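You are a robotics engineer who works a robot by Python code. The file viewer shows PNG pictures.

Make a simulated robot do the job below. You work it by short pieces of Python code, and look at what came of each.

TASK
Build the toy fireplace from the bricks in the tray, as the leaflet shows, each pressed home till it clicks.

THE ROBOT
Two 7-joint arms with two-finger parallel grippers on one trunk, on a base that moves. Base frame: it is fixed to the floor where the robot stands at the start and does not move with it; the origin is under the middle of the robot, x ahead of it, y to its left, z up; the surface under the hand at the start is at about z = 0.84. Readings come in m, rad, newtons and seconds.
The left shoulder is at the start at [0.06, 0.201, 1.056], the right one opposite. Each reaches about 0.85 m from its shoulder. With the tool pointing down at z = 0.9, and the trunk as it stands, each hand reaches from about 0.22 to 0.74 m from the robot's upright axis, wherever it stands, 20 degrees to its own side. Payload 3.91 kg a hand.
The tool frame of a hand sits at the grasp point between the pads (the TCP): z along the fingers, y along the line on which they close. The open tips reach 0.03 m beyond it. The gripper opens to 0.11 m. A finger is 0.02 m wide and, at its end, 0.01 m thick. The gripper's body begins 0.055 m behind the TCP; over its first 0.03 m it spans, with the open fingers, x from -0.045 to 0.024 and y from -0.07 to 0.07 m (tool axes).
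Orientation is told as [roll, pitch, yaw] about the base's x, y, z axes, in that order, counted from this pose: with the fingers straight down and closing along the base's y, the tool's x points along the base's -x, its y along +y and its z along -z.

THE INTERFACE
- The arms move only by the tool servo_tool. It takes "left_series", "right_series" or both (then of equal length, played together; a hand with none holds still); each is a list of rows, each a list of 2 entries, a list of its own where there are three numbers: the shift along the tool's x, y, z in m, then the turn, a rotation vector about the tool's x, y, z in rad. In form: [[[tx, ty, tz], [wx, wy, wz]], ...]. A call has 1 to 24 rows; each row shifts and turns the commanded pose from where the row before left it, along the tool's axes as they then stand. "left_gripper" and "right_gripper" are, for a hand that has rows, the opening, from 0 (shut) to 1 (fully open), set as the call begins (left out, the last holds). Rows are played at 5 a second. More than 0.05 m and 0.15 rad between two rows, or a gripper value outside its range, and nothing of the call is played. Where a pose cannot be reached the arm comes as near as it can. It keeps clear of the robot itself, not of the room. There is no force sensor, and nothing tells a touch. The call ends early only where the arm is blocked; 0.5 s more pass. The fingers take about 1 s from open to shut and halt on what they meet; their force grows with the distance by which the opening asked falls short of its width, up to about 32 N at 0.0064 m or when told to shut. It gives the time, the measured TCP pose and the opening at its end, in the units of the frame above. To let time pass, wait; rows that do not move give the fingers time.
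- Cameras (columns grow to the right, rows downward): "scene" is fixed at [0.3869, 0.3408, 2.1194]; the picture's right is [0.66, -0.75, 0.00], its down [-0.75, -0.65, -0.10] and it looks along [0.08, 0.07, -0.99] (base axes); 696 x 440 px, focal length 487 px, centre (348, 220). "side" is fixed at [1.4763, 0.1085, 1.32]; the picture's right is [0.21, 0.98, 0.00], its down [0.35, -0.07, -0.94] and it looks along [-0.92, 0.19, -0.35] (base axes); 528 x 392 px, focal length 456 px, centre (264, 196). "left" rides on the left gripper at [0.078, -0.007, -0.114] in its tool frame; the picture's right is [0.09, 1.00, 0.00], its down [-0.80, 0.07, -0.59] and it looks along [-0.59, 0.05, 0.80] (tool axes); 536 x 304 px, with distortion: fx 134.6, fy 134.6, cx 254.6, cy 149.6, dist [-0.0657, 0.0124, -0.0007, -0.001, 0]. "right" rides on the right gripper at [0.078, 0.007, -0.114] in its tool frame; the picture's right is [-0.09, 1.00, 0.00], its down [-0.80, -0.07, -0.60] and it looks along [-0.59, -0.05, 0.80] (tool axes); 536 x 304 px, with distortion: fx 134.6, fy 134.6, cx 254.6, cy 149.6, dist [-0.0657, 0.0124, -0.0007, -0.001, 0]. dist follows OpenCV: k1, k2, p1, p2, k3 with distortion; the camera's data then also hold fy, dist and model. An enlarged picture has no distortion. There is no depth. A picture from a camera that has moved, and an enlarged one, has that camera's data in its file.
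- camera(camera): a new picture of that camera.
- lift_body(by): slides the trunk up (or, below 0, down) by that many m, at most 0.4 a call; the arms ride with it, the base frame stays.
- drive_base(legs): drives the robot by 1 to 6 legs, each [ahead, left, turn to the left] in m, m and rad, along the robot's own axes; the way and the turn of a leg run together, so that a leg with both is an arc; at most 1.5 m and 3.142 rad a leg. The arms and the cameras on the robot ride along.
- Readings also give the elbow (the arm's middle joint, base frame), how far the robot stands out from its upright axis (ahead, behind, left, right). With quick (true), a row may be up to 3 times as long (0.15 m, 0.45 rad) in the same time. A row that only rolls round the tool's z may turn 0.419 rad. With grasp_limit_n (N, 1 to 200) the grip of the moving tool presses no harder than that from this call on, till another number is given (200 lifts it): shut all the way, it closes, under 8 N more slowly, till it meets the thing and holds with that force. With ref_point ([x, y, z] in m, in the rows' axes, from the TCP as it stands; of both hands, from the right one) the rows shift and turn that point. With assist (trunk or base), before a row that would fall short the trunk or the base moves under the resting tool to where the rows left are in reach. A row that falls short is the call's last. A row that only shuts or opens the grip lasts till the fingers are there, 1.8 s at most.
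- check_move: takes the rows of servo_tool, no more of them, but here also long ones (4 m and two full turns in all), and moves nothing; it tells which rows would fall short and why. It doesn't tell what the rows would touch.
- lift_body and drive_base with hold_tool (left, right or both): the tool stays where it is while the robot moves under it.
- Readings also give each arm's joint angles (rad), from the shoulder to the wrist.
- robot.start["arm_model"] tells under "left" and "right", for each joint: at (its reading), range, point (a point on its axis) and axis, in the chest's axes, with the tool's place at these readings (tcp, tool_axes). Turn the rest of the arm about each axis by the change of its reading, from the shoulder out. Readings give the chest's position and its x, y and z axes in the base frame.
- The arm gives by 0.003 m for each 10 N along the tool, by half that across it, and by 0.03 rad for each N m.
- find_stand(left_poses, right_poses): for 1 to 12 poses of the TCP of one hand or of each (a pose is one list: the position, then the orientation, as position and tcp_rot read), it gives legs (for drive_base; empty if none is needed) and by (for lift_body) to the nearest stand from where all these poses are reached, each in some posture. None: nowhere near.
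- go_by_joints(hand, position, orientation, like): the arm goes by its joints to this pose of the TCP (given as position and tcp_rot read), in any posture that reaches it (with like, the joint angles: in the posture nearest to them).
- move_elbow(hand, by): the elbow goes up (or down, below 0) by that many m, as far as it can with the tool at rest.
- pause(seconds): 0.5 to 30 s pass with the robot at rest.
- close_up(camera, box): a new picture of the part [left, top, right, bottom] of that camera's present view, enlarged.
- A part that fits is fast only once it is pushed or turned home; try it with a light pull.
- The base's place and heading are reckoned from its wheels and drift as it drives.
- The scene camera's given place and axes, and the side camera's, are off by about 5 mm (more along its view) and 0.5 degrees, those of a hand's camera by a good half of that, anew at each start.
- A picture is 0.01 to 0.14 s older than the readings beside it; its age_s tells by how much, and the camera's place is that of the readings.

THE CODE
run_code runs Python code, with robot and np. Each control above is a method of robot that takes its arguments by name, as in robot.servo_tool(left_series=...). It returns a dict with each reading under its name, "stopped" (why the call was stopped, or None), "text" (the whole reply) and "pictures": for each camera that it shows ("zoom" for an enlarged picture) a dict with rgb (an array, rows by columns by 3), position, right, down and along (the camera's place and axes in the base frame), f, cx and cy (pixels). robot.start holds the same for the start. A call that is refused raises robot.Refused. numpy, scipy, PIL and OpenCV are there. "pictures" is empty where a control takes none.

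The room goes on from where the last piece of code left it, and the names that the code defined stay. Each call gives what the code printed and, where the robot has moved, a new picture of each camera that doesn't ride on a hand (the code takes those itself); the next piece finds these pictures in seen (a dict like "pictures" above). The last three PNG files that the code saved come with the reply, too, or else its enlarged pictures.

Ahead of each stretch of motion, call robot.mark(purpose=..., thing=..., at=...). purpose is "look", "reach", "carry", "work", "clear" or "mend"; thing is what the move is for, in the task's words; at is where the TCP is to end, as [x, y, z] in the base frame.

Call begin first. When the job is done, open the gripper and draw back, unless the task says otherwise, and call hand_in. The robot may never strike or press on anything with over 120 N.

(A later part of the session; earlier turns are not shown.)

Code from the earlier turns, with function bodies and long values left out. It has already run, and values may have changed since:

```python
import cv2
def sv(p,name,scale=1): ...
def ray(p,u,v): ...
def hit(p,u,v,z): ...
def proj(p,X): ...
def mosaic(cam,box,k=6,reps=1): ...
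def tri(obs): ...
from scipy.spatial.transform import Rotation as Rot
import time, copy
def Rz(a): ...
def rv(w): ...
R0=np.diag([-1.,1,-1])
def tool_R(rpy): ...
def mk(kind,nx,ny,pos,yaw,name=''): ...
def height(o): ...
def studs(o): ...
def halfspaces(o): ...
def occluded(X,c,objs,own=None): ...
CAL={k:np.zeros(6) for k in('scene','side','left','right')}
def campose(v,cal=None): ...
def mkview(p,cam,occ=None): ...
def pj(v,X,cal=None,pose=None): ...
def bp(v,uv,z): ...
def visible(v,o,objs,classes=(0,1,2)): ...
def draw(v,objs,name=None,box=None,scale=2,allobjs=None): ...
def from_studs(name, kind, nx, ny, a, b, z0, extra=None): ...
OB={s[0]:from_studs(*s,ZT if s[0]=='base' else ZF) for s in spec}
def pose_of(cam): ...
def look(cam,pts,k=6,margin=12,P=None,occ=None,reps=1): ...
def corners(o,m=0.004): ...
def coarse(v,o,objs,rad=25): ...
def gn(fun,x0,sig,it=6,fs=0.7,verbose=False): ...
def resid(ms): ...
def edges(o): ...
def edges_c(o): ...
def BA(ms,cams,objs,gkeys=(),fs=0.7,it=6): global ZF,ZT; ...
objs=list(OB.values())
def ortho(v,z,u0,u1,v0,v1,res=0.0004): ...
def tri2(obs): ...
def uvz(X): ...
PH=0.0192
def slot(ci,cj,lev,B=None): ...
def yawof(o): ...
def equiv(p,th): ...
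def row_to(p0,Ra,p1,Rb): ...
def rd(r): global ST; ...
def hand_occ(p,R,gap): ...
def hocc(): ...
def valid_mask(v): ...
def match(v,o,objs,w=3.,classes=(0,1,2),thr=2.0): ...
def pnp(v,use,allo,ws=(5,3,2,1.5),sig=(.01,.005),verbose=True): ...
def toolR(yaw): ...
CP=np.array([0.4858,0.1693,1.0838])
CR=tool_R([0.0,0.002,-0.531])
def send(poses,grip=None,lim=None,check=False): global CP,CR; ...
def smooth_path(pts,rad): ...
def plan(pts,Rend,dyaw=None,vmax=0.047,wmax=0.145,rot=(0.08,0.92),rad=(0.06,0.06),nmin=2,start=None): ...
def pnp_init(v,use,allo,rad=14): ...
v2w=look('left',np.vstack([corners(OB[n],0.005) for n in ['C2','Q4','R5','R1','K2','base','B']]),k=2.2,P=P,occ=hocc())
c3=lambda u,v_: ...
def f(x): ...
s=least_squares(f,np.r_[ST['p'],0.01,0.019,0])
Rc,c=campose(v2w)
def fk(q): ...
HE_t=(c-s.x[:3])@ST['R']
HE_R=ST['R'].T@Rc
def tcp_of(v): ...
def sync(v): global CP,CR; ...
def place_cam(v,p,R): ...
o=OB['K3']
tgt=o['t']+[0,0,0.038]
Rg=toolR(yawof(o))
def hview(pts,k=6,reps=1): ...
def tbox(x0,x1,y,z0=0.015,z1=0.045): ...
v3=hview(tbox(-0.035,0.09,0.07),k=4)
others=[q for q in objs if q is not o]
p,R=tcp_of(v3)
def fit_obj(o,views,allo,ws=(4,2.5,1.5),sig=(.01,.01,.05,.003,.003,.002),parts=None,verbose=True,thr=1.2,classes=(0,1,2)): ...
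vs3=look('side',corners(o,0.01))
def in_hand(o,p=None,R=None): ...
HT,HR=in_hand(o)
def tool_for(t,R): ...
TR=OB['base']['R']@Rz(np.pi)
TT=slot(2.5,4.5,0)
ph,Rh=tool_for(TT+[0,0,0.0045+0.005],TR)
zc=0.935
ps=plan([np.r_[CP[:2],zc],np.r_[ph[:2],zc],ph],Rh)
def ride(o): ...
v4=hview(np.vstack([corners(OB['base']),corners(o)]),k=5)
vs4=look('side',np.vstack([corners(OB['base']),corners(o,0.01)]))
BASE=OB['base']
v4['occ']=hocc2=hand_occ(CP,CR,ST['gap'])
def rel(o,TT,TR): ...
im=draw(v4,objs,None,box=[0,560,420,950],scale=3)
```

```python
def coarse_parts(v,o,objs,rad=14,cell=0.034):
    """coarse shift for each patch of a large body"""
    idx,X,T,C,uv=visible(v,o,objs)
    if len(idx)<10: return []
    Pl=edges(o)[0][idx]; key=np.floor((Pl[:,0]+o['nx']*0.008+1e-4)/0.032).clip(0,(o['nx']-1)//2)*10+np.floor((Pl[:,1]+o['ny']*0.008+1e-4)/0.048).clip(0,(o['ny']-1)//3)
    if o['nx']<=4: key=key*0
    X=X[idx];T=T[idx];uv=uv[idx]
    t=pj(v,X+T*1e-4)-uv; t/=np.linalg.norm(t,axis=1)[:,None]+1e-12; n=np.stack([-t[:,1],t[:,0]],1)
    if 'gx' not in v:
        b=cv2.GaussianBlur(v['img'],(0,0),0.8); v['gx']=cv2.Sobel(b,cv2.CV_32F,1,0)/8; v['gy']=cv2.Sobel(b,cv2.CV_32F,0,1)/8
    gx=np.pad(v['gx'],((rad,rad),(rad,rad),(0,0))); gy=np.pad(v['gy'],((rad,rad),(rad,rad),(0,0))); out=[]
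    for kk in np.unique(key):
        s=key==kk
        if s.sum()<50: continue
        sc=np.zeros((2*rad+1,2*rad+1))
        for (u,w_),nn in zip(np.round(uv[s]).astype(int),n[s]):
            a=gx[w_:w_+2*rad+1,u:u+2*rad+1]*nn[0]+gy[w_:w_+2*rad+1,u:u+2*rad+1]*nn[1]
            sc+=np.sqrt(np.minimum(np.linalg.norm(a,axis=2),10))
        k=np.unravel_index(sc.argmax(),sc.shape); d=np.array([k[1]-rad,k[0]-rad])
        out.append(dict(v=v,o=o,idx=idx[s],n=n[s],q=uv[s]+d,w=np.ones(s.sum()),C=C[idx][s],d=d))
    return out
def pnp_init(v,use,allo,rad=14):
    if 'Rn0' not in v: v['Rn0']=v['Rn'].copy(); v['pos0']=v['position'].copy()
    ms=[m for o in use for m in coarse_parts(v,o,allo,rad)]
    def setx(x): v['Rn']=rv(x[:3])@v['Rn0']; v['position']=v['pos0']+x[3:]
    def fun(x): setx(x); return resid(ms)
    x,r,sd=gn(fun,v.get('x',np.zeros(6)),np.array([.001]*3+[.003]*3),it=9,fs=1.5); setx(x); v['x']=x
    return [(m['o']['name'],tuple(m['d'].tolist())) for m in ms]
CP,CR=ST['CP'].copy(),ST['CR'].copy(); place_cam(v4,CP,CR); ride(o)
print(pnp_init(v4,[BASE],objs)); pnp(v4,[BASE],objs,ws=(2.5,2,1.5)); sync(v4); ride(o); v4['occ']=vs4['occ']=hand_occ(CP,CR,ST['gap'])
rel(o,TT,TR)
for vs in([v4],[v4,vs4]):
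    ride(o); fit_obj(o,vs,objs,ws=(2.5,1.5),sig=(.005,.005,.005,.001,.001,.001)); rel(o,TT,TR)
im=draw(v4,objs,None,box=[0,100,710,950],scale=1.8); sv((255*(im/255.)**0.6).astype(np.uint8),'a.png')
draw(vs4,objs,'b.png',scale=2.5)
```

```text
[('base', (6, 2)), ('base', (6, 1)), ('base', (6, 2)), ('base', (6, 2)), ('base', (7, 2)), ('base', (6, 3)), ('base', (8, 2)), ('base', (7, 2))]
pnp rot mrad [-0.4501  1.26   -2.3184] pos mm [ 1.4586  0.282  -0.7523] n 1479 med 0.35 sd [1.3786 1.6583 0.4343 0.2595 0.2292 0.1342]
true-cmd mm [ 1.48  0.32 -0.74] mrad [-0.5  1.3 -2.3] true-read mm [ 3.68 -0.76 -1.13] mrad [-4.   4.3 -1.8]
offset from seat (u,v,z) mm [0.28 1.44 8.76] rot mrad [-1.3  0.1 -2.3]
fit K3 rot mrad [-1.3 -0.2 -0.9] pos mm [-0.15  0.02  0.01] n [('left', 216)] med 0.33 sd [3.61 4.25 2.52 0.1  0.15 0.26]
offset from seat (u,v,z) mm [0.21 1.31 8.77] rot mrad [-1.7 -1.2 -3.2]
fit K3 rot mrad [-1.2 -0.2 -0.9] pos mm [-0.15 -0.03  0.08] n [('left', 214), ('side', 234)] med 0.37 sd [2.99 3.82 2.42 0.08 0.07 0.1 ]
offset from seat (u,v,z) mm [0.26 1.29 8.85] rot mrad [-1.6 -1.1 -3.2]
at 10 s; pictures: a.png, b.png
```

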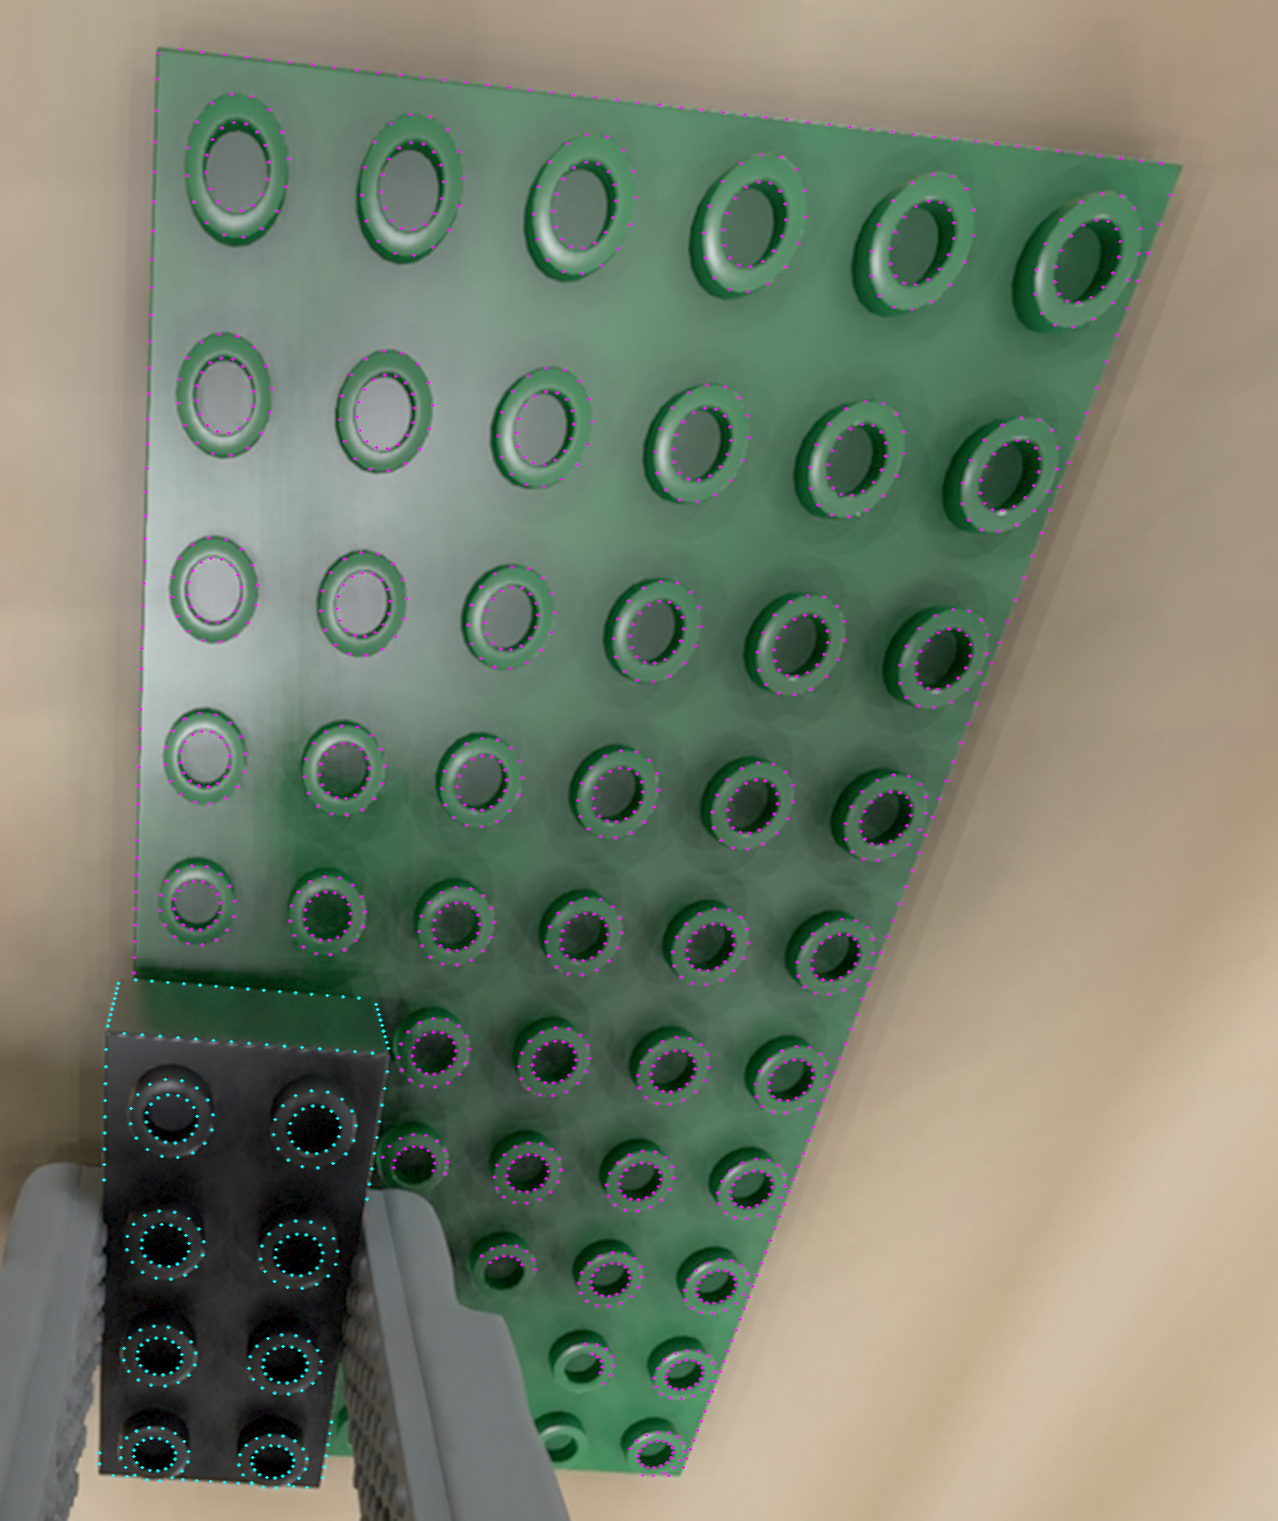

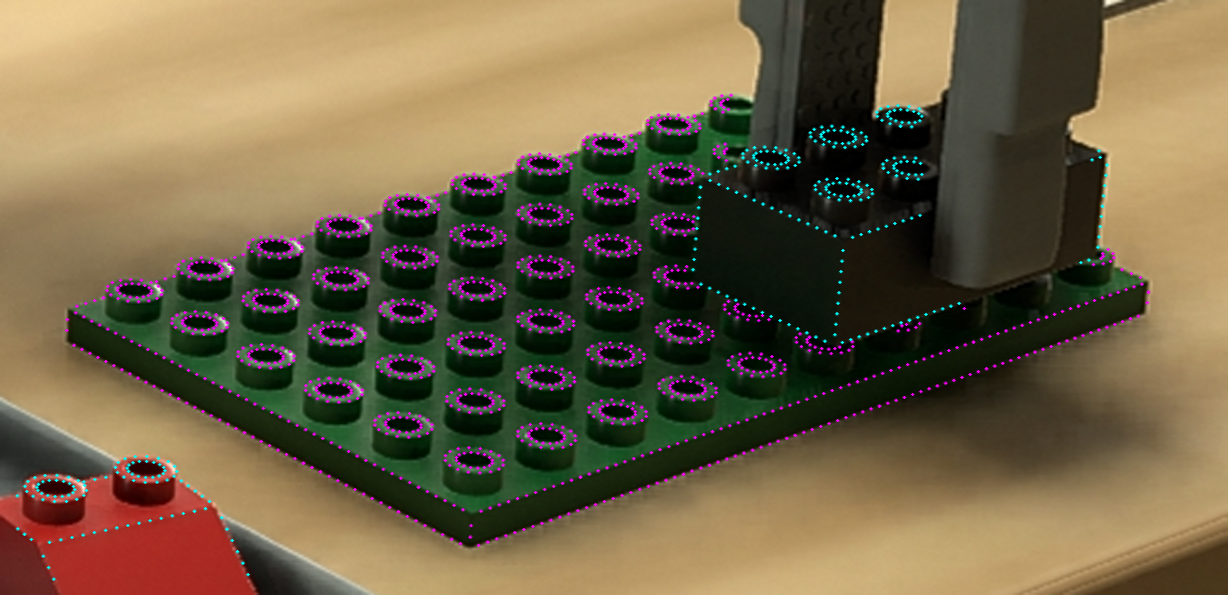

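```python
HT,HR=in_hand(o); PLACED=[]
def true_guess():
    return ST['p']+OFF[0], OFF[1]@ST['R']
OFF=[CP-ST['p'],CR@ST['R'].T]
def measure(o,k=5,side=True,guess=None,sig=(.01,.01,.005,.001,.001,.002),pics=True,rad=14,pts=None):
    """true tool pose against the plate, and the held brick's pose; CP stays"""
    global VH,VS_,TP,TRt
    p,R=guess or true_guess()
    o['t']=p+R@HT; o['R']=R@HR
    if pts is None:
        c_=corners(BASE); pts=np.vstack([c_,corners(o,0.006)]+[corners(q) for q in PLACED])
    P=pose_of('left'); VH=look('left',pts,k=k,P=P); place_cam(VH,p,R)
    ref=[BASE]+PLACED
    ini=pnp_init(VH,ref,objs,rad); TP,TRt=tcp_of(VH); o['t']=TP+TRt@HT; o['R']=TRt@HR; VH['occ']=hand_occ(TP,TRt,ST['gap'])
    pnp(VH,ref,objs,ws=(2.5,2,1.5)); TP,TRt=tcp_of(VH); o['t']=TP+TRt@HT; o['R']=TRt@HR; VH['occ']=hand_occ(TP,TRt,ST['gap'])
    vs=[VH]
    if side:
        VS_=look('side',np.vstack([corners(BASE),corners(o,0.01)]+[corners(q) for q in PLACED]),occ=VH['occ']); vs.append(VS_)
    fit_obj(o,vs,objs,ws=(4,2.5,1.5),sig=sig)
    print('true-cmd mm',np.round((TP-CP)*1e3,2),'mrad',np.round(Rot.from_matrix(TRt@CR.T).as_rotvec()*1e3,1),'in hand',np.round(in_hand(o,TP,TRt)[0]*1e3,2))
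    if pics:
        im=draw(VH,objs,None,scale=1.3); sv((255*(im/255.)**0.7).astype(np.uint8),'a.png')
        if side: im=draw(VS_,objs,None,scale=2.5); sv((255*(im/255.)**0.75).astype(np.uint8),'b.png')
    return rel(o,TT,TR)
ps_,Rs_=tool_for(TT,TR); Z=np.array([0,0,1.])
robot.mark(purpose='work',thing='black 2x4 brick',at=ps_.tolist())
send([(ps_+Z*0.007,Rs_),(ps_+Z*0.005,Rs_),(ps_+Z*0.0025,Rs_),(ps_,Rs_)])
measure(o)
```

```text
t 11.4 rows 4 p [0.5046 0.6051 0.8875] err mm [-4.3  1.   5.2] rot err mrad [ 1. -2.  6.] gap 0.0306 stopped None
pnp rot mrad [ 0.6527 -2.6972 -3.3692] pos mm [-0.0209 -0.4035 -0.4057] n 1481 med 0.35 sd [1.2978 1.5727 0.4166 0.239  0.2094 0.1233]
fit K3 rot mrad [ 0.3  0.9 -0.3] pos mm [-0.02  0.16 -0.21] n [('left', 217), ('side', 226)] med 0.51 sd [3.98 5.37 2.62 0.09 0.09 0.12]
true-cmd mm [-0.05  0.02  3.59] mrad [-2.7 -0.2  0.4] in hand [-0.16  0.01 37.59]
offset from seat (u,v,z) mm [-0.1  -0.04  3.38] rot mrad [-1.6 -1.9  0.2]
at 11 s; pictures: scene, side, a.png, b.png
```

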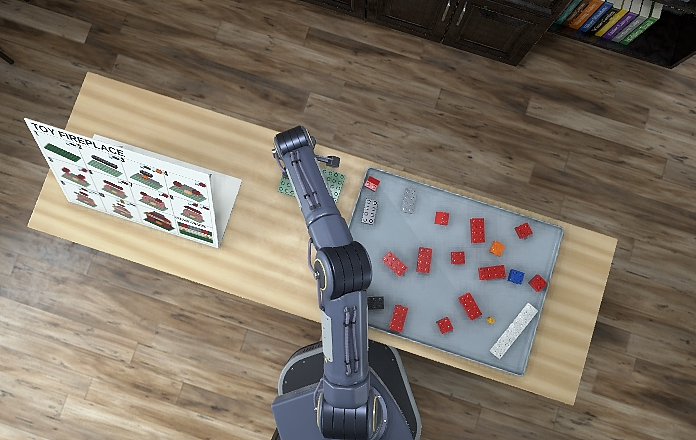

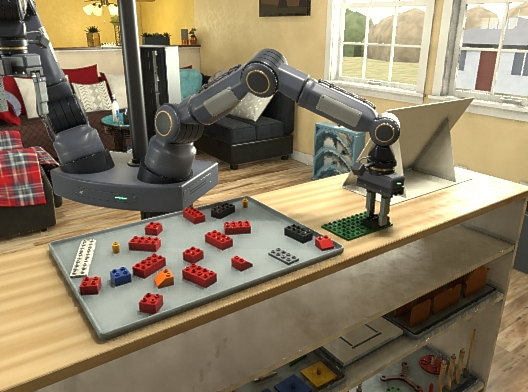

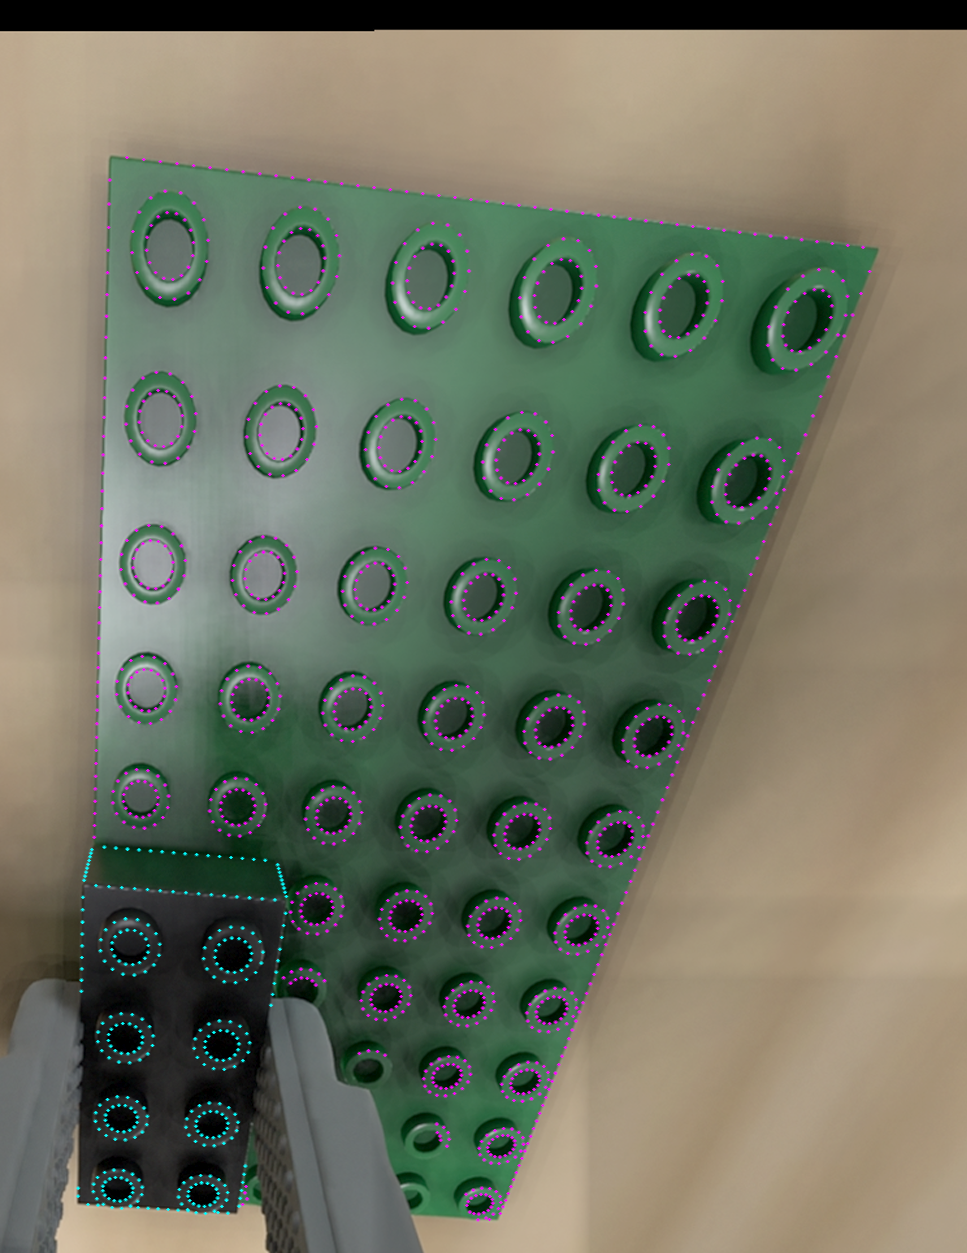

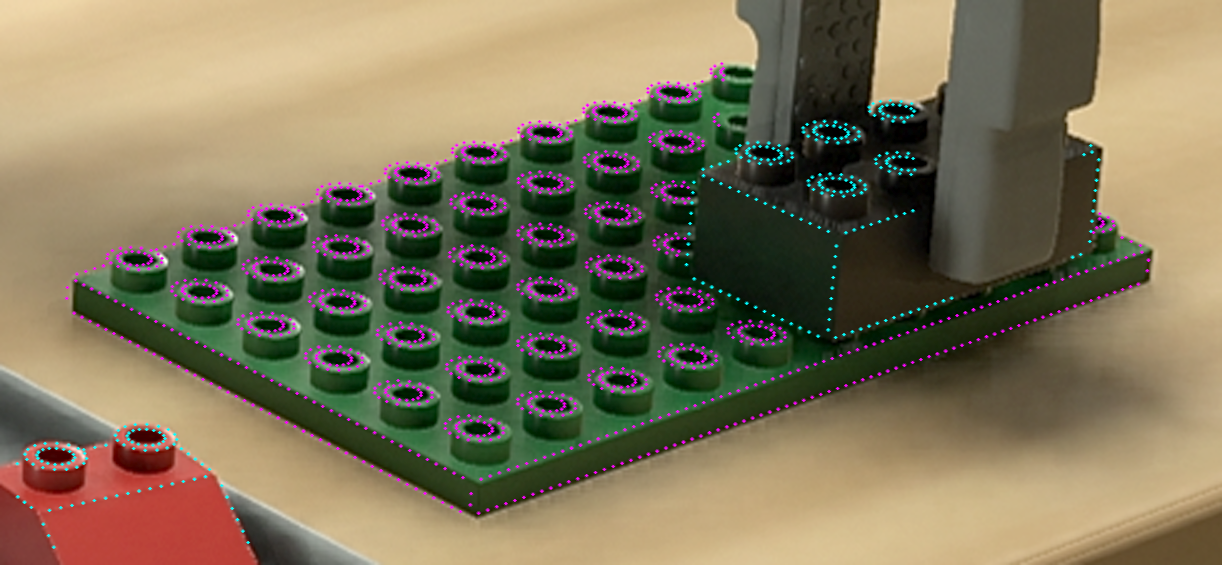

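```python
send([(ps_-Z*0.002,Rs_),(ps_-Z*0.004,Rs_),(ps_-Z*0.006,Rs_)])
def fit_base(views,sig=(1e-5,1e-5,.02,.003,.003,1e-5),ws=(4,2.5,1.5),rad=0):
    global TT,TR
    b0=(BASE['t'].copy(),BASE['R'].copy())
    x=fit_obj(BASE,views,objs,ws=ws,sig=sig,parts=PLACED)
    Q=BASE['R']@b0[1].T; TT=BASE['t']+Q@(TT-b0[0]); TR=Q@TR
    return x
def measure(o,k=5,guess=None,sig=(.01,.01,.005,.001,.001,.002),pics=True,rad=14,pts=None,bsig=(1e-5,1e-5,.02,.003,.003,1e-5),bws=(4,2.5,1.5)):
    """true tool pose against the plate, and the held brick's pose; CP stays"""
    global VH,VS_,TP,TRt
    p,R=guess or true_guess()
    o['t']=p+R@HT; o['R']=R@HR
    VS_=look('side',np.vstack([corners(BASE),corners(o,0.01)]+[corners(q) for q in PLACED]),occ=hand_occ(p,R,ST['gap']))
    fit_base([VS_],sig=bsig,ws=bws)
    if pts is None: pts=np.vstack([corners(BASE),corners(o,0.006)]+[corners(q) for q in PLACED])
    P=pose_of('left'); VH=look('left',pts,k=k,P=P); place_cam(VH,p,R)
    ref=[BASE]+PLACED
    def upd():
        global TP,TRt
        TP,TRt=tcp_of(VH); o['t']=TP+TRt@HT; o['R']=TRt@HR; VH['occ']=VS_['occ']=hand_occ(TP,TRt,ST['gap'])
    ini=pnp_init(VH,ref,objs,rad); upd()
    pnp(VH,ref,objs,ws=(2.5,2,1.5)); upd()
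    fit_obj(o,[VH,VS_],objs,ws=(4,2.5,1.5),sig=sig)
    print('true-cmd mm',np.round((TP-CP)*1e3,2),'mrad',np.round(Rot.from_matrix(TRt@CR.T).as_rotvec()*1e3,1),'in hand',np.round(in_hand(o,TP,TRt)[0]*1e3,2))
    if pics:
        im=draw(VH,objs,None,scale=1.1); sv((255*(im/255.)**0.7).astype(np.uint8),'a.png')
        im=draw(VS_,objs,None,scale=2.5); sv((255*(im/255.)**0.75).astype(np.uint8),'b.png')
    return rel(o,TT,TR)
measure(o)
sv((255*(VS_['rgb']/255.)**0.6).astype(np.uint8),'a.png',2.5)
```

```text
t 12.1 rows 3 p [0.5044 0.605  0.8871] err mm [-4.5  0.9 10.8] rot err mrad [ 4. -4.  4.] gap 0.0306 stopped None
fit base rot mrad [0.  0.  4.6] pos mm [ 0.58  0.67 -0.  ] n [('side', 1560)] med 0.23 sd [0.01 0.01 1.02 0.07 0.05 0.01]
pnp rot mrad [ 0.5802 -2.7707  2.8658] pos mm [ 0.9333  0.5634 -0.3129] n 1478 med 0.34 sd [1.3076 1.5616 0.412  0.2369 0.2098 0.1218]
fit K3 rot mrad [-0.9 -1.9 -0.2] pos mm [ 0.02  0.02 -0.07] n [('left', 211), ('side', 235)] med 0.38 sd [3.78 5.26 2.52 0.09 0.08 0.11]
true-cmd mm [0.27 0.65 9.27] mrad [ 0.2 -2.2  4.7] in hand [-0.    0.01 37.46]
offset from seat (u,v,z) mm [ 0.08 -0.03  3.2 ] rot mrad [ 3.5 -2.2 -0.1]
at 12 s; pictures: scene, side, b.png, a.png
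```

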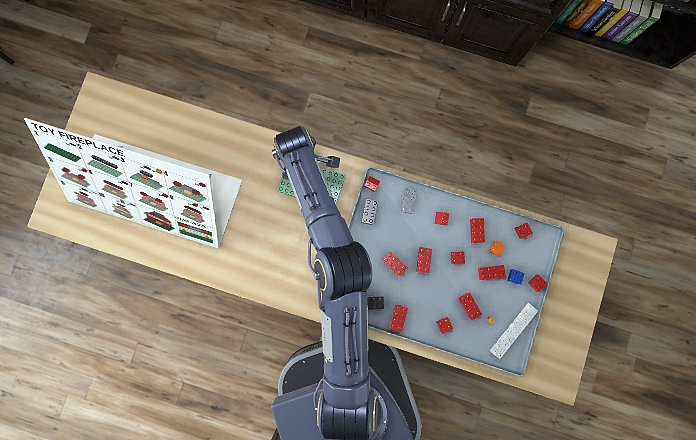

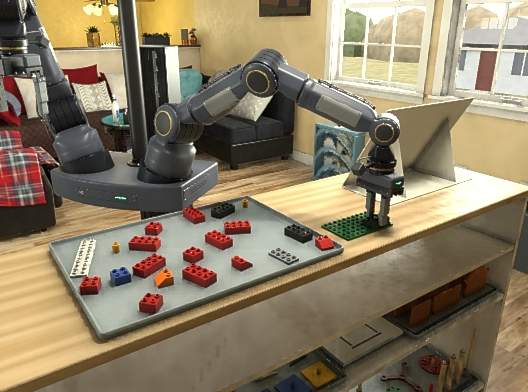

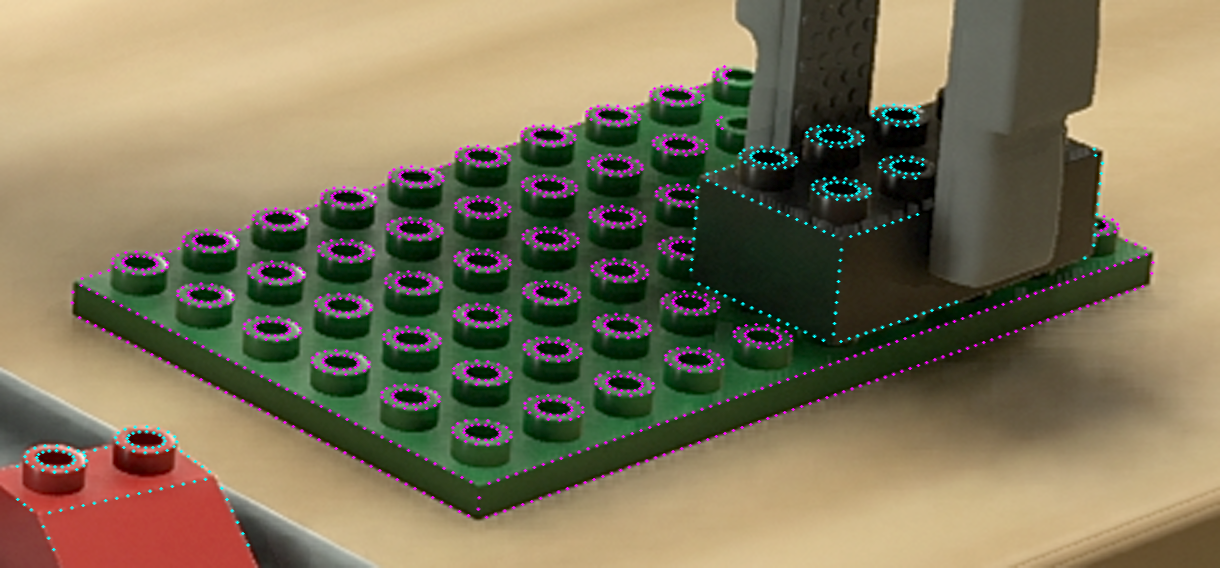

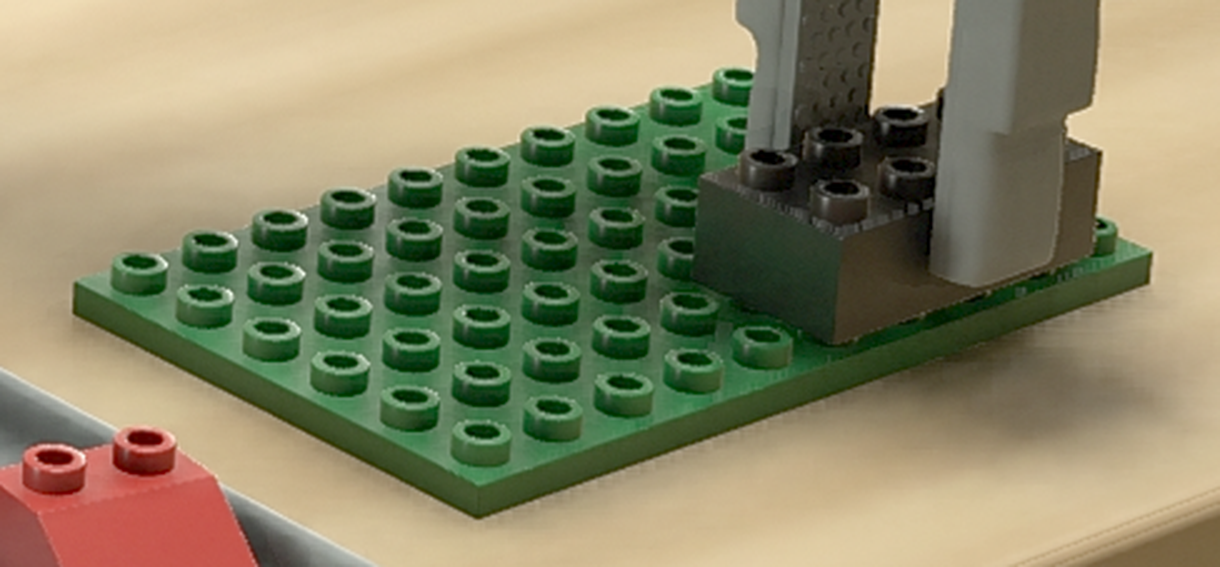

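```python
for d in(0.009,0.012,0.014):
    send([(ps_-Z*d,Rs_)])
    if ST['stopped'] or ST['p'][2]<0.8852: break
print(ST['text'])
measure(o)
sv((255*(VS_['rgb']/255.)**0.6).astype(np.uint8),'a.png',2.5)
```

```text
t 12.5 rows 1 p [0.5045 0.6051 0.887 ] err mm [-4.4  1.  13.7] rot err mrad [ 3. -2.  4.] gap 0.0306 stopped None
t 13.0 rows 1 p [0.5058 0.6055 0.8836] err mm [-3.1  1.4 13.3] rot err mrad [ 5. -4.  3.] gap 0.0306 stopped None
t: 13.0
left_position: [0.5058, 0.6055, 0.8836]
left_tcp_rot: [-0.004, -0.006, 1.969]
left_finger_gap: 0.0306
left_joint angles: [1.192, 0.768, -0.553, 0.935, 0.394, 1.164, 0.869]
left_elbow: [0.3773, 0.3489, 1.2082]
right_position: [0.3055, -0.2208, 1.1526]
right_tcp_rot: [0.0, 0.002, -0.531]
right_finger_gap: 0.1099
right_joint angles: [-0.742, 0.332, -0.068, 1.539, -0.25, 1.497, 0.723]
right_elbow: [-0.0011, -0.2825, 1.383]
left joints allow a turn about the tool's z of: [4.189, -2.269]
trunk travel left (down, up): [-0.5, 0.09]
robot x, y, heading: [0.0009, -0.0022, -0.53]
stands out: [0.428, 0.287, 0.837, 0.313]
chest position: [0.0007, -0.0002, 1.0548]
chest axes: [[0.8623, -0.5063, -0.0008], [0.5063, 0.8623, 0.0003], [0.0005, -0.0006, 1.0]]
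fit base rot mrad [0.  0.  0.1] pos mm [ 0.01  0.03 -0.  ] n [('side', 1532)] med 0.23 sd [0.01 0.01 1.02 0.07 0.05 0.01]
pnp rot mrad [ 2.7029 -3.3766  4.3285] pos mm [-0.4637 -0.1712  0.0652] n 1475 med 0.35 sd [1.2834 1.5391 0.4047 0.2276 0.202  0.121 ]
fit K3 rot mrad [-2.2 -0.2 -0.3] pos mm [0.02 0.02 0.04] n [('left', 217), ('side', 227)] med 0.33 sd [3.77 5.18 2.53 0.09 0.08 0.1 ]
true-cmd mm [ 0.23  0.59 12.28] mrad [ 3.7 -3.4  5.1] in hand [ 0.    0.02 37.35]
offset from seat (u,v,z) mm [ 0.04 -0.04  0.31] rot mrad [3.8 0.  0.1]
at 13 s; pictures: scene, side, b.png, a.png
```

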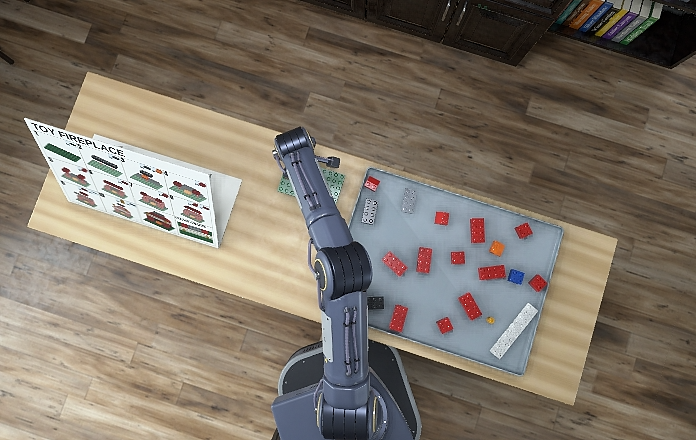

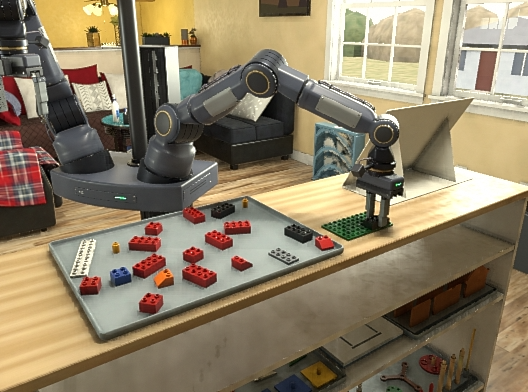

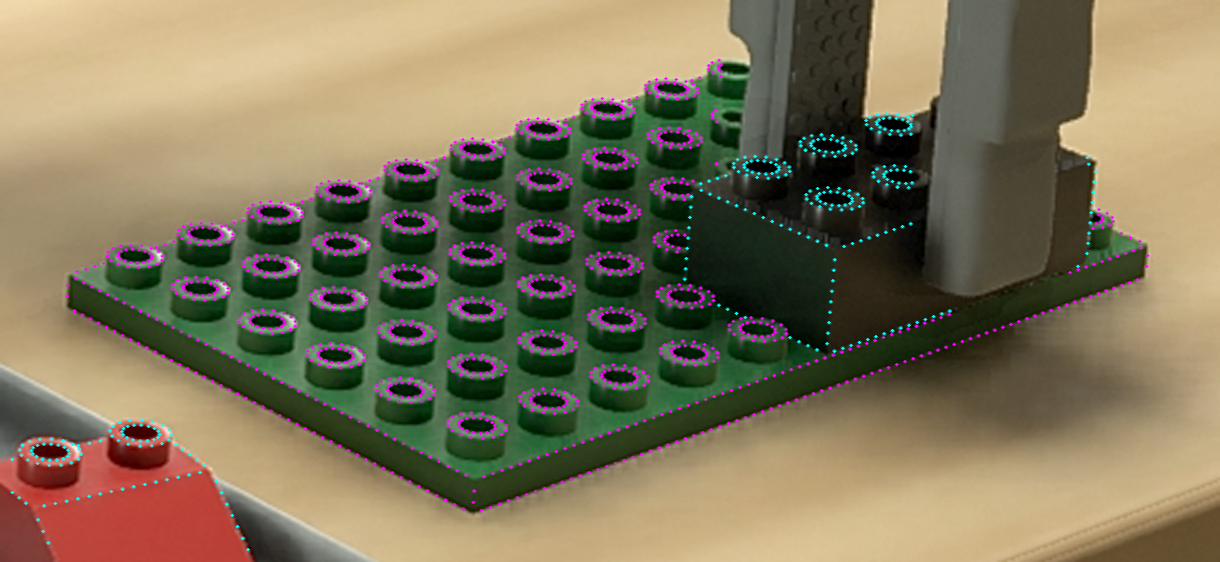

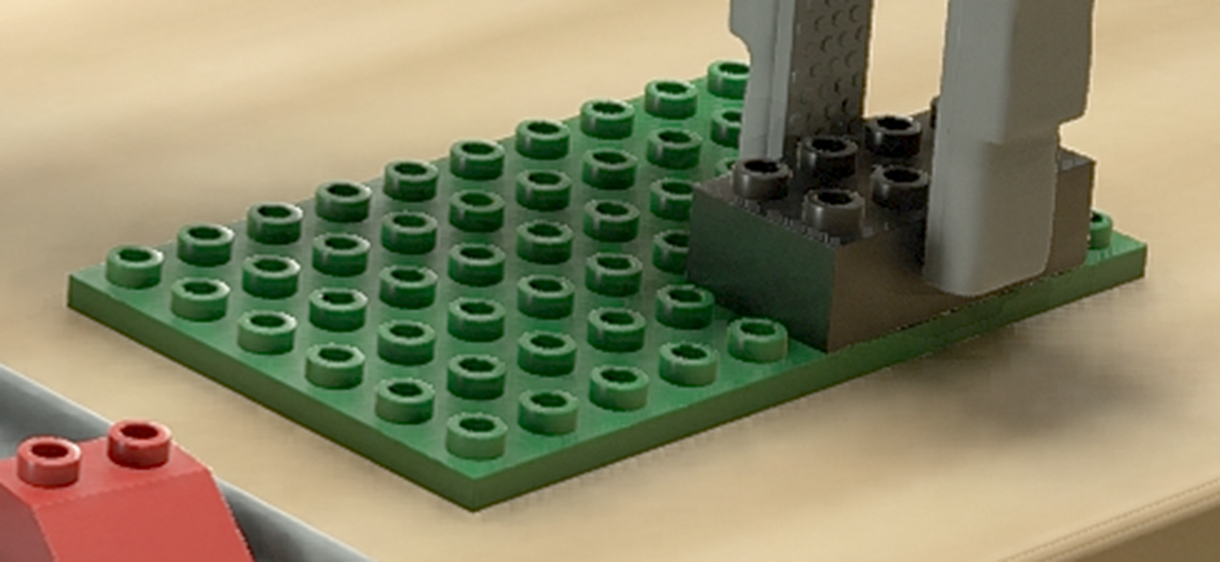

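```python
send([(ps_-Z*0.004,Rs_),(ps_+Z*0.001,Rs_),(ps_+Z*0.0028,Rs_)])
p,R=true_guess(); print(p-ps_)
o['t']=p+R@HT; o['R']=R@HR
VS_=look('side',np.vstack([corners(BASE),corners(o,0.01)]),occ=hand_occ(p,R,ST['gap']))
draw(VS_,[BASE],'b.png',scale=2.5,allobjs=objs)
b2=copy.deepcopy(BASE); al=[q for q in objs if q is not BASE]+[b2]
b2['t']=b2['t']+Z*0.0025; fit_obj(b2,[VS_],al,sig=(.02,.02,.01,.0005,.0005,.003))
sv((255*(VS_['rgb']/255.)**0.6).astype(np.uint8),'a.png',2.5)
```

```text
t 13.8 rows 3 p [0.5045 0.607  0.8867] err mm [-4.4  2.9  1.6] rot err mrad [2. 1. 4.] gap 0.0306 stopped None
[-0.0007  0.0021  0.0032]
fit base rot mrad [-3.3 -4.3  1.5] pos mm [0.03 0.09 0.85] n [('side', 1516)] med 0.58 sd [1.3  1.24 1.45 0.44 0.21 0.22]
at 14 s; pictures: scene, side, b.png, a.png
```

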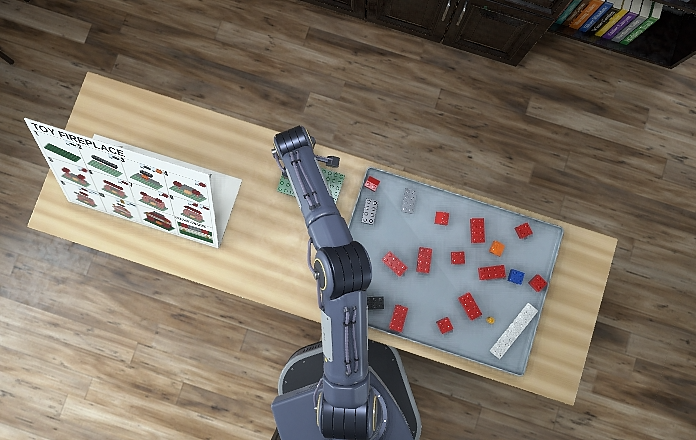

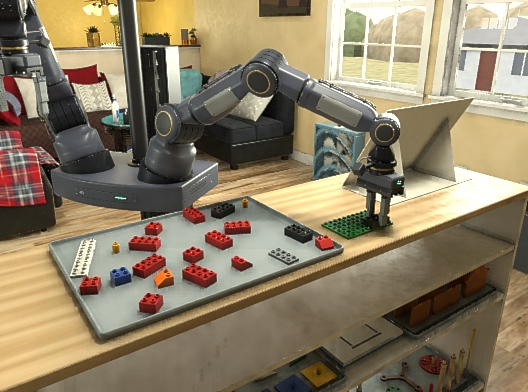

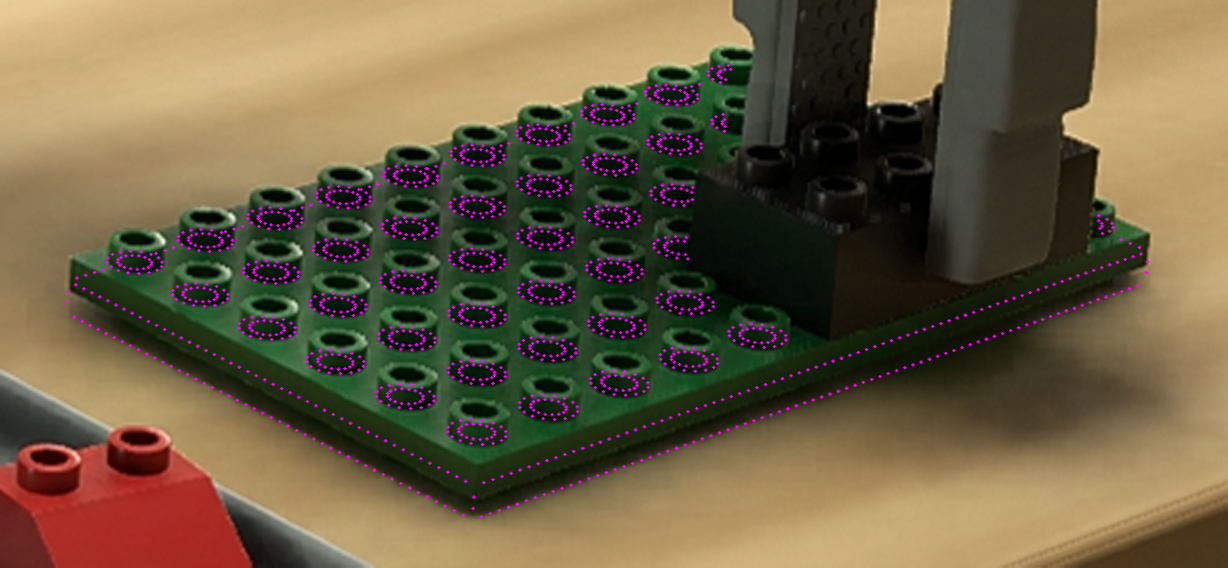

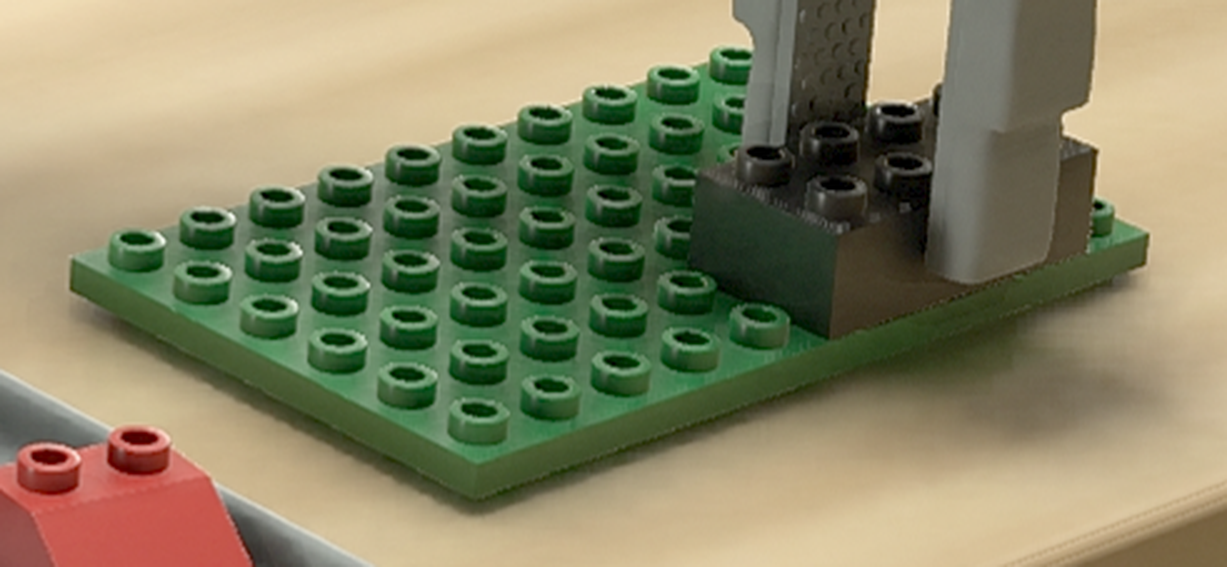

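```python
def arc(p1,R1,za,zb,zc,dyaw=None,wmax=0.145,acc=0.011,vmax=0.047,start=None):
    p0,Ra=start or (CP,CR); p1=np.array(p1,float); za=max(za,p0[2]); zb=max(zb,p1[2]); zc=max(zc,za+0.004,zb+0.004)
    d=p1[:2]-p0[:2]; L=np.linalg.norm(d); d=d/max(L,1e-9); l=min(0.10,L/2)
    bez=lambda a,b,c:[(1-s)**2*a+2*s*(1-s)*b+s*s*c for s in np.linspace(0,1,30)]
    A=np.r_[p0[:2],za]; B=np.r_[p1[:2],zb]
    pts=[p0]+bez(A,np.r_[p0[:2],zc],np.r_[p0[:2]+d*l,zc])+bez(np.r_[p1[:2]-d*l,zc],np.r_[p1[:2],zc],B)+[p1]
    pts=np.array(pts); s=np.r_[0,np.cumsum(np.linalg.norm(np.diff(pts,axis=0),axis=1))]; sa,sb=s[1],s[-2]
    dR=R1@Ra.T; y=np.arctan2(dR[1,0],dR[0,0]) if dyaw is None else dyaw
    rest=Rot.from_matrix(R1@(Rz(y)@Ra).T).as_rotvec(); ang=np.hypot(y,np.linalg.norm(rest))
    g=np.linspace(0,s[-1],800); ds=g[1]
    x=np.clip((g-sa)/(sb-sa),0,1); fr=0.6*x+0.4*x*x*(3-2*x); df=np.gradient(fr,g)
    vl=np.minimum(vmax,wmax*0.97/np.maximum(df*ang,1e-9)); vl[g<sa+0.004]=np.minimum(vl[g<sa+0.004],0.022); vl[g>sb-0.004]=np.minimum(vl[g>sb-0.004],0.016)
    vl[0]=0.003; vl[-1]=0.001
    for i in range(1,len(g)): vl[i]=min(vl[i],np.sqrt(vl[i-1]**2+2*acc*ds))
    for i in range(len(g)-2,-1,-1): vl[i]=min(vl[i],np.sqrt(vl[i+1]**2+2*acc*(0.6 if g[i]>sb else 1)*ds))
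    tt=np.r_[0,np.cumsum(ds/((vl[1:]+vl[:-1])/2))]; n=int(np.ceil(tt[-1])); ss=np.interp(np.arange(1,n+1)*tt[-1]/n,tt,g); ff=np.interp(ss,g,fr)
    return [(np.array([np.interp(a,s,pts[:,j]) for j in range(3)]),rv(rest*b)@Rz(y*b)@Ra) for a,b in zip(ss,ff)]
def sdist(X,q):
    Xl=(X-q['t'])@q['R']; a=q['nx']*0.008; b=q['ny']*0.008; h=height(q)
    def bx(a,b,z0,z1):
        e=np.abs(Xl-[0,0,(z0+z1)/2])-[a,b,(z1-z0)/2]; return np.linalg.norm(np.maximum(e,0),axis=1)+np.minimum(e.max(1),0)
    return np.minimum(bx(a,b,0,h),bx(a-0.0033,b-0.0033,0,h+0.0045))
def rimdist(X):
    u,v_,z=uvz(X).T; e=np.maximum(np.abs(u-0.0763)-0.2683,np.abs(v_-0.563)-0.198); a=np.abs(e)-0.002; b=z-0.857
    return np.hypot(np.maximum(a,0),np.maximum(b,0))+np.minimum(np.maximum(a,b),0)
def finger_pts(gap):
    P_=[]
    for s in(-1,1):
        for x in np.linspace(-.01,.01,6):
            for z in np.arange(0.03,-0.05,-0.005):
                for y in ((0,0.005,0.0105) if z>0.004 else (0,0.008,0.016)): P_.append([x,s*(gap/2+y),z])
    for x in np.linspace(-.045,.024,8):
        for y in np.linspace(-.07,.07,15): P_.append([x,y,-0.055])
    return np.array(P_)
def clearance(ps,gap,held=None,skip=()):
    F=finger_pts(gap)
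    if held is not None:
        a=held['nx']*.008;b=held['ny']*.008
        F=np.vstack([F,np.array([[x,y,z] for x in np.linspace(-a,a,held['nx']*2+1) for y in np.linspace(-b,b,5) for z in(0,height(held))])@HR.T+HT])
    out=[]; prev=(CP,CR)
    for p,R in ps:
        best=(1,'')
        for f in(0.5,1):
            pp=prev[0]+(p-prev[0])*f; RR=prev[1]@rv(Rot.from_matrix(prev[1].T@R).as_rotvec()*f); X=F@RR.T+pp
            for q in objs:
                if q is held or q in_list(skip) if False else (q is held or any(q is k for k in skip)): continue
                if np.linalg.norm(q['t']-pp)<0.25: best=min(best,(sdist(X,q).min(),q['name']))
            best=min(best,(rimdist(X).min(),'rim'))
        out.append('%s:%.0f'%(best[1],best[0]*1e3)); prev=(p,R)
    return ' '.join(out)
```

```text
Traceback (most recent call last):
  File "code30", line 47
    if q is held or q in_list(skip) if False else (q is held or any(q is k for k in skip)): continue
                      ^^^^^^^
SyntaxError: invalid syntax
at 14 s; pictures: none, as the robot has not moved
```

```python
def arc(p1,R1,za,zb,zc,dyaw=None,wmax=0.145,acc=0.011,vmax=0.047,start=None):
    p0,Ra=start or (CP,CR); p1=np.array(p1,float); za=max(za,p0[2]); zb=max(zb,p1[2]); zc=max(zc,za+0.004,zb+0.004)
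    d=p1[:2]-p0[:2]; L=np.linalg.norm(d); d=d/max(L,1e-9); l=min(0.10,L/2)
    bez=lambda a,b,c:[(1-s)**2*a+2*s*(1-s)*b+s*s*c for s in np.linspace(0,1,30)]
    A=np.r_[p0[:2],za]; B=np.r_[p1[:2],zb]
    pts=[p0]+bez(A,np.r_[p0[:2],zc],np.r_[p0[:2]+d*l,zc])+bez(np.r_[p1[:2]-d*l,zc],np.r_[p1[:2],zc],B)+[p1]
    pts=np.array(pts); s=np.r_[0,np.cumsum(np.linalg.norm(np.diff(pts,axis=0),axis=1))]; sa,sb=s[1],s[-2]
    dR=R1@Ra.T; y=np.arctan2(dR[1,0],dR[0,0]) if dyaw is None else dyaw
    rest=Rot.from_matrix(R1@(Rz(y)@Ra).T).as_rotvec(); ang=np.hypot(y,np.linalg.norm(rest))
    g=np.linspace(0,s[-1],800); ds=g[1]
    x=np.clip((g-sa)/(sb-sa),0,1); fr=0.6*x+0.4*x*x*(3-2*x); df=np.gradient(fr,g)
    vl=np.minimum(vmax,wmax*0.97/np.maximum(df*ang,1e-9)); vl[g<sa+0.004]=np.minimum(vl[g<sa+0.004],0.022); vl[g>sb-0.004]=np.minimum(vl[g>sb-0.004],0.016)
    vl[0]=0.003; vl[-1]=0.001
    for i in range(1,len(g)): vl[i]=min(vl[i],np.sqrt(vl[i-1]**2+2*acc*ds))
    for i in range(len(g)-2,-1,-1): vl[i]=min(vl[i],np.sqrt(vl[i+1]**2+2*acc*(0.6 if g[i]>sb else 1)*ds))
    tt=np.r_[0,np.cumsum(ds/((vl[1:]+vl[:-1])/2))]; n=int(np.ceil(tt[-1])); ss=np.interp(np.arange(1,n+1)*tt[-1]/n,tt,g); ff=np.interp(ss,g,fr)
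    return [(np.array([np.interp(a,s,pts[:,j]) for j in range(3)]),rv(rest*b)@Rz(y*b)@Ra) for a,b in zip(ss,ff)]
def sdist(X,q):
    Xl=(X-q['t'])@q['R']; a=q['nx']*0.008; b=q['ny']*0.008; h=height(q)
    def bx(a,b,z0,z1):
        e=np.abs(Xl-[0,0,(z0+z1)/2])-[a,b,(z1-z0)/2]; return np.linalg.norm(np.maximum(e,0),axis=1)+np.minimum(e.max(1),0)
    return np.minimum(bx(a,b,0,h),bx(a-0.0033,b-0.0033,0,h+0.0045))
def rimdist(X):
    u,v_,z=uvz(X).T; e=np.maximum(np.abs(u-0.0763)-0.2683,np.abs(v_-0.563)-0.198); a=np.abs(e)-0.002; b=z-0.857
    return np.hypot(np.maximum(a,0),np.maximum(b,0))+np.minimum(np.maximum(a,b),0)
def finger_pts(gap):
    P_=[]
    for s in(-1,1):
        for x in np.linspace(-.01,.01,6):
            for z in np.arange(0.03,-0.05,-0.005):
                for y in ((0,0.005,0.0105) if z>0.004 else (0,0.008,0.016)): P_.append([x,s*(gap/2+y),z])
    for x in np.linspace(-.045,.024,8):
        for y in np.linspace(-.07,.07,15): P_.append([x,y,-0.055])
    return np.array(P_)
def clearance(ps,gap,held=None,skip=()):
    F=finger_pts(gap)
    if held is not None:
        a=held['nx']*.008;b=held['ny']*.008
        F=np.vstack([F,np.array([[x,y,z] for x in np.linspace(-a,a,held['nx']*2+1) for y in np.linspace(-b,b,5) for z in(0,height(held))])@HR.T+HT])
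    out=[]; prev=(CP,CR)
    for p,R in ps:
        best=(1,'')
        for f in(0.5,1):
            pp=prev[0]+(p-prev[0])*f; RR=prev[1]@rv(Rot.from_matrix(prev[1].T@R).as_rotvec()*f); X=F@RR.T+pp
            for q in objs:
                if q is held or any(q is k for k in skip): continue
                if np.linalg.norm(q['t']-pp)<0.25: best=min(best,(sdist(X,q).min(),q['name']))
            best=min(best,(rimdist(X).min(),'rim'))
        out.append('%s:%.0f'%(best[1],best[0]*1e3)); prev=(p,R)
    return ' '.join(out)
def slot(ci,cj,lev,dz=0): return BASE['t']+BASE['R']@np.array([(ci-4.5)*0.016,(cj-2.5)*0.016,0.0064+lev*PH+dz])
robot.mark(purpose='clear',thing='black 2x4 brick',at=(ps_+Z*0.03).tolist())
send([(ps_+Z*0.001,Rs_),(ps_-Z*0.0005,Rs_)])
send([(CP,CR)],grip=0.044)
o['t']=slot(2.5,4.5,0); o['R']=TR.copy(); PLACED.append(o)
o=OB['K1']; tgt=o['t']+Z*0.038; Rg=toolR(yawof(o))
ps=arc(tgt,Rg,za=0.905,zb=0.908,zc=0.935); print(len(ps),clearance(ps,0.044)); print(send(ps,check=True))
ps2=arc(tgt,Rg,za=0.905,zb=0.908,zc=0.935,wmax=0.25); print(len(ps2))
print(ST['text'])
```

```text
t 14.5 rows 2 p [0.5055 0.6066 0.8848] err mm [-3.4  2.5  3. ] rot err mrad [2. 1. 4.] gap 0.0306 stopped None
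t 15.3 rows 1 p [0.5043 0.6057 0.8834] err mm [-4.6  1.6  1.6] rot err mrad [1. 3. 4.] gap 0.0449 stopped None
16 K3:5 K3:7 K3:19 K3:29 K3:38 K3:46 base:56 rim:52 K1:46 K1:36 K1:33 K1:27 K1:16 K1:7 rim:5 rim:5
every row is in reach
13
t: 15.3
left_position: [0.5043, 0.6057, 0.8834]
left_tcp_rot: [0.004, -0.005, 1.97]
left_finger_gap: 0.0449
left_joint angles: [1.19, 0.761, -0.555, 0.941, 0.389, 1.171, 0.869]
left_elbow: [0.3746, 0.347, 1.2115]
right_position: [0.3061, -0.2206, 1.1529]
right_tcp_rot: [-0.002, 0.002, -0.531]
right_finger_gap: 0.1099
right_joint angles: [-0.742, 0.33, -0.068, 1.541, -0.25, 1.497, 0.721]
right_elbow: [-0.0008, -0.2796, 1.3844]
left joints allow a turn about the tool's z of: [4.189, -2.269]
trunk travel left (down, up): [-0.5, 0.09]
robot x, y, heading: [0.0009, -0.0022, -0.53]
stands out: [0.429, 0.287, 0.837, 0.311]
chest position: [0.003, 0.0006, 1.0554]
chest axes: [[0.8623, -0.5064, -0.001], [0.5064, 0.8623, -0.0017], [0.0017, 0.0009, 1.0]]
at 15 s; pictures: scene, side
```

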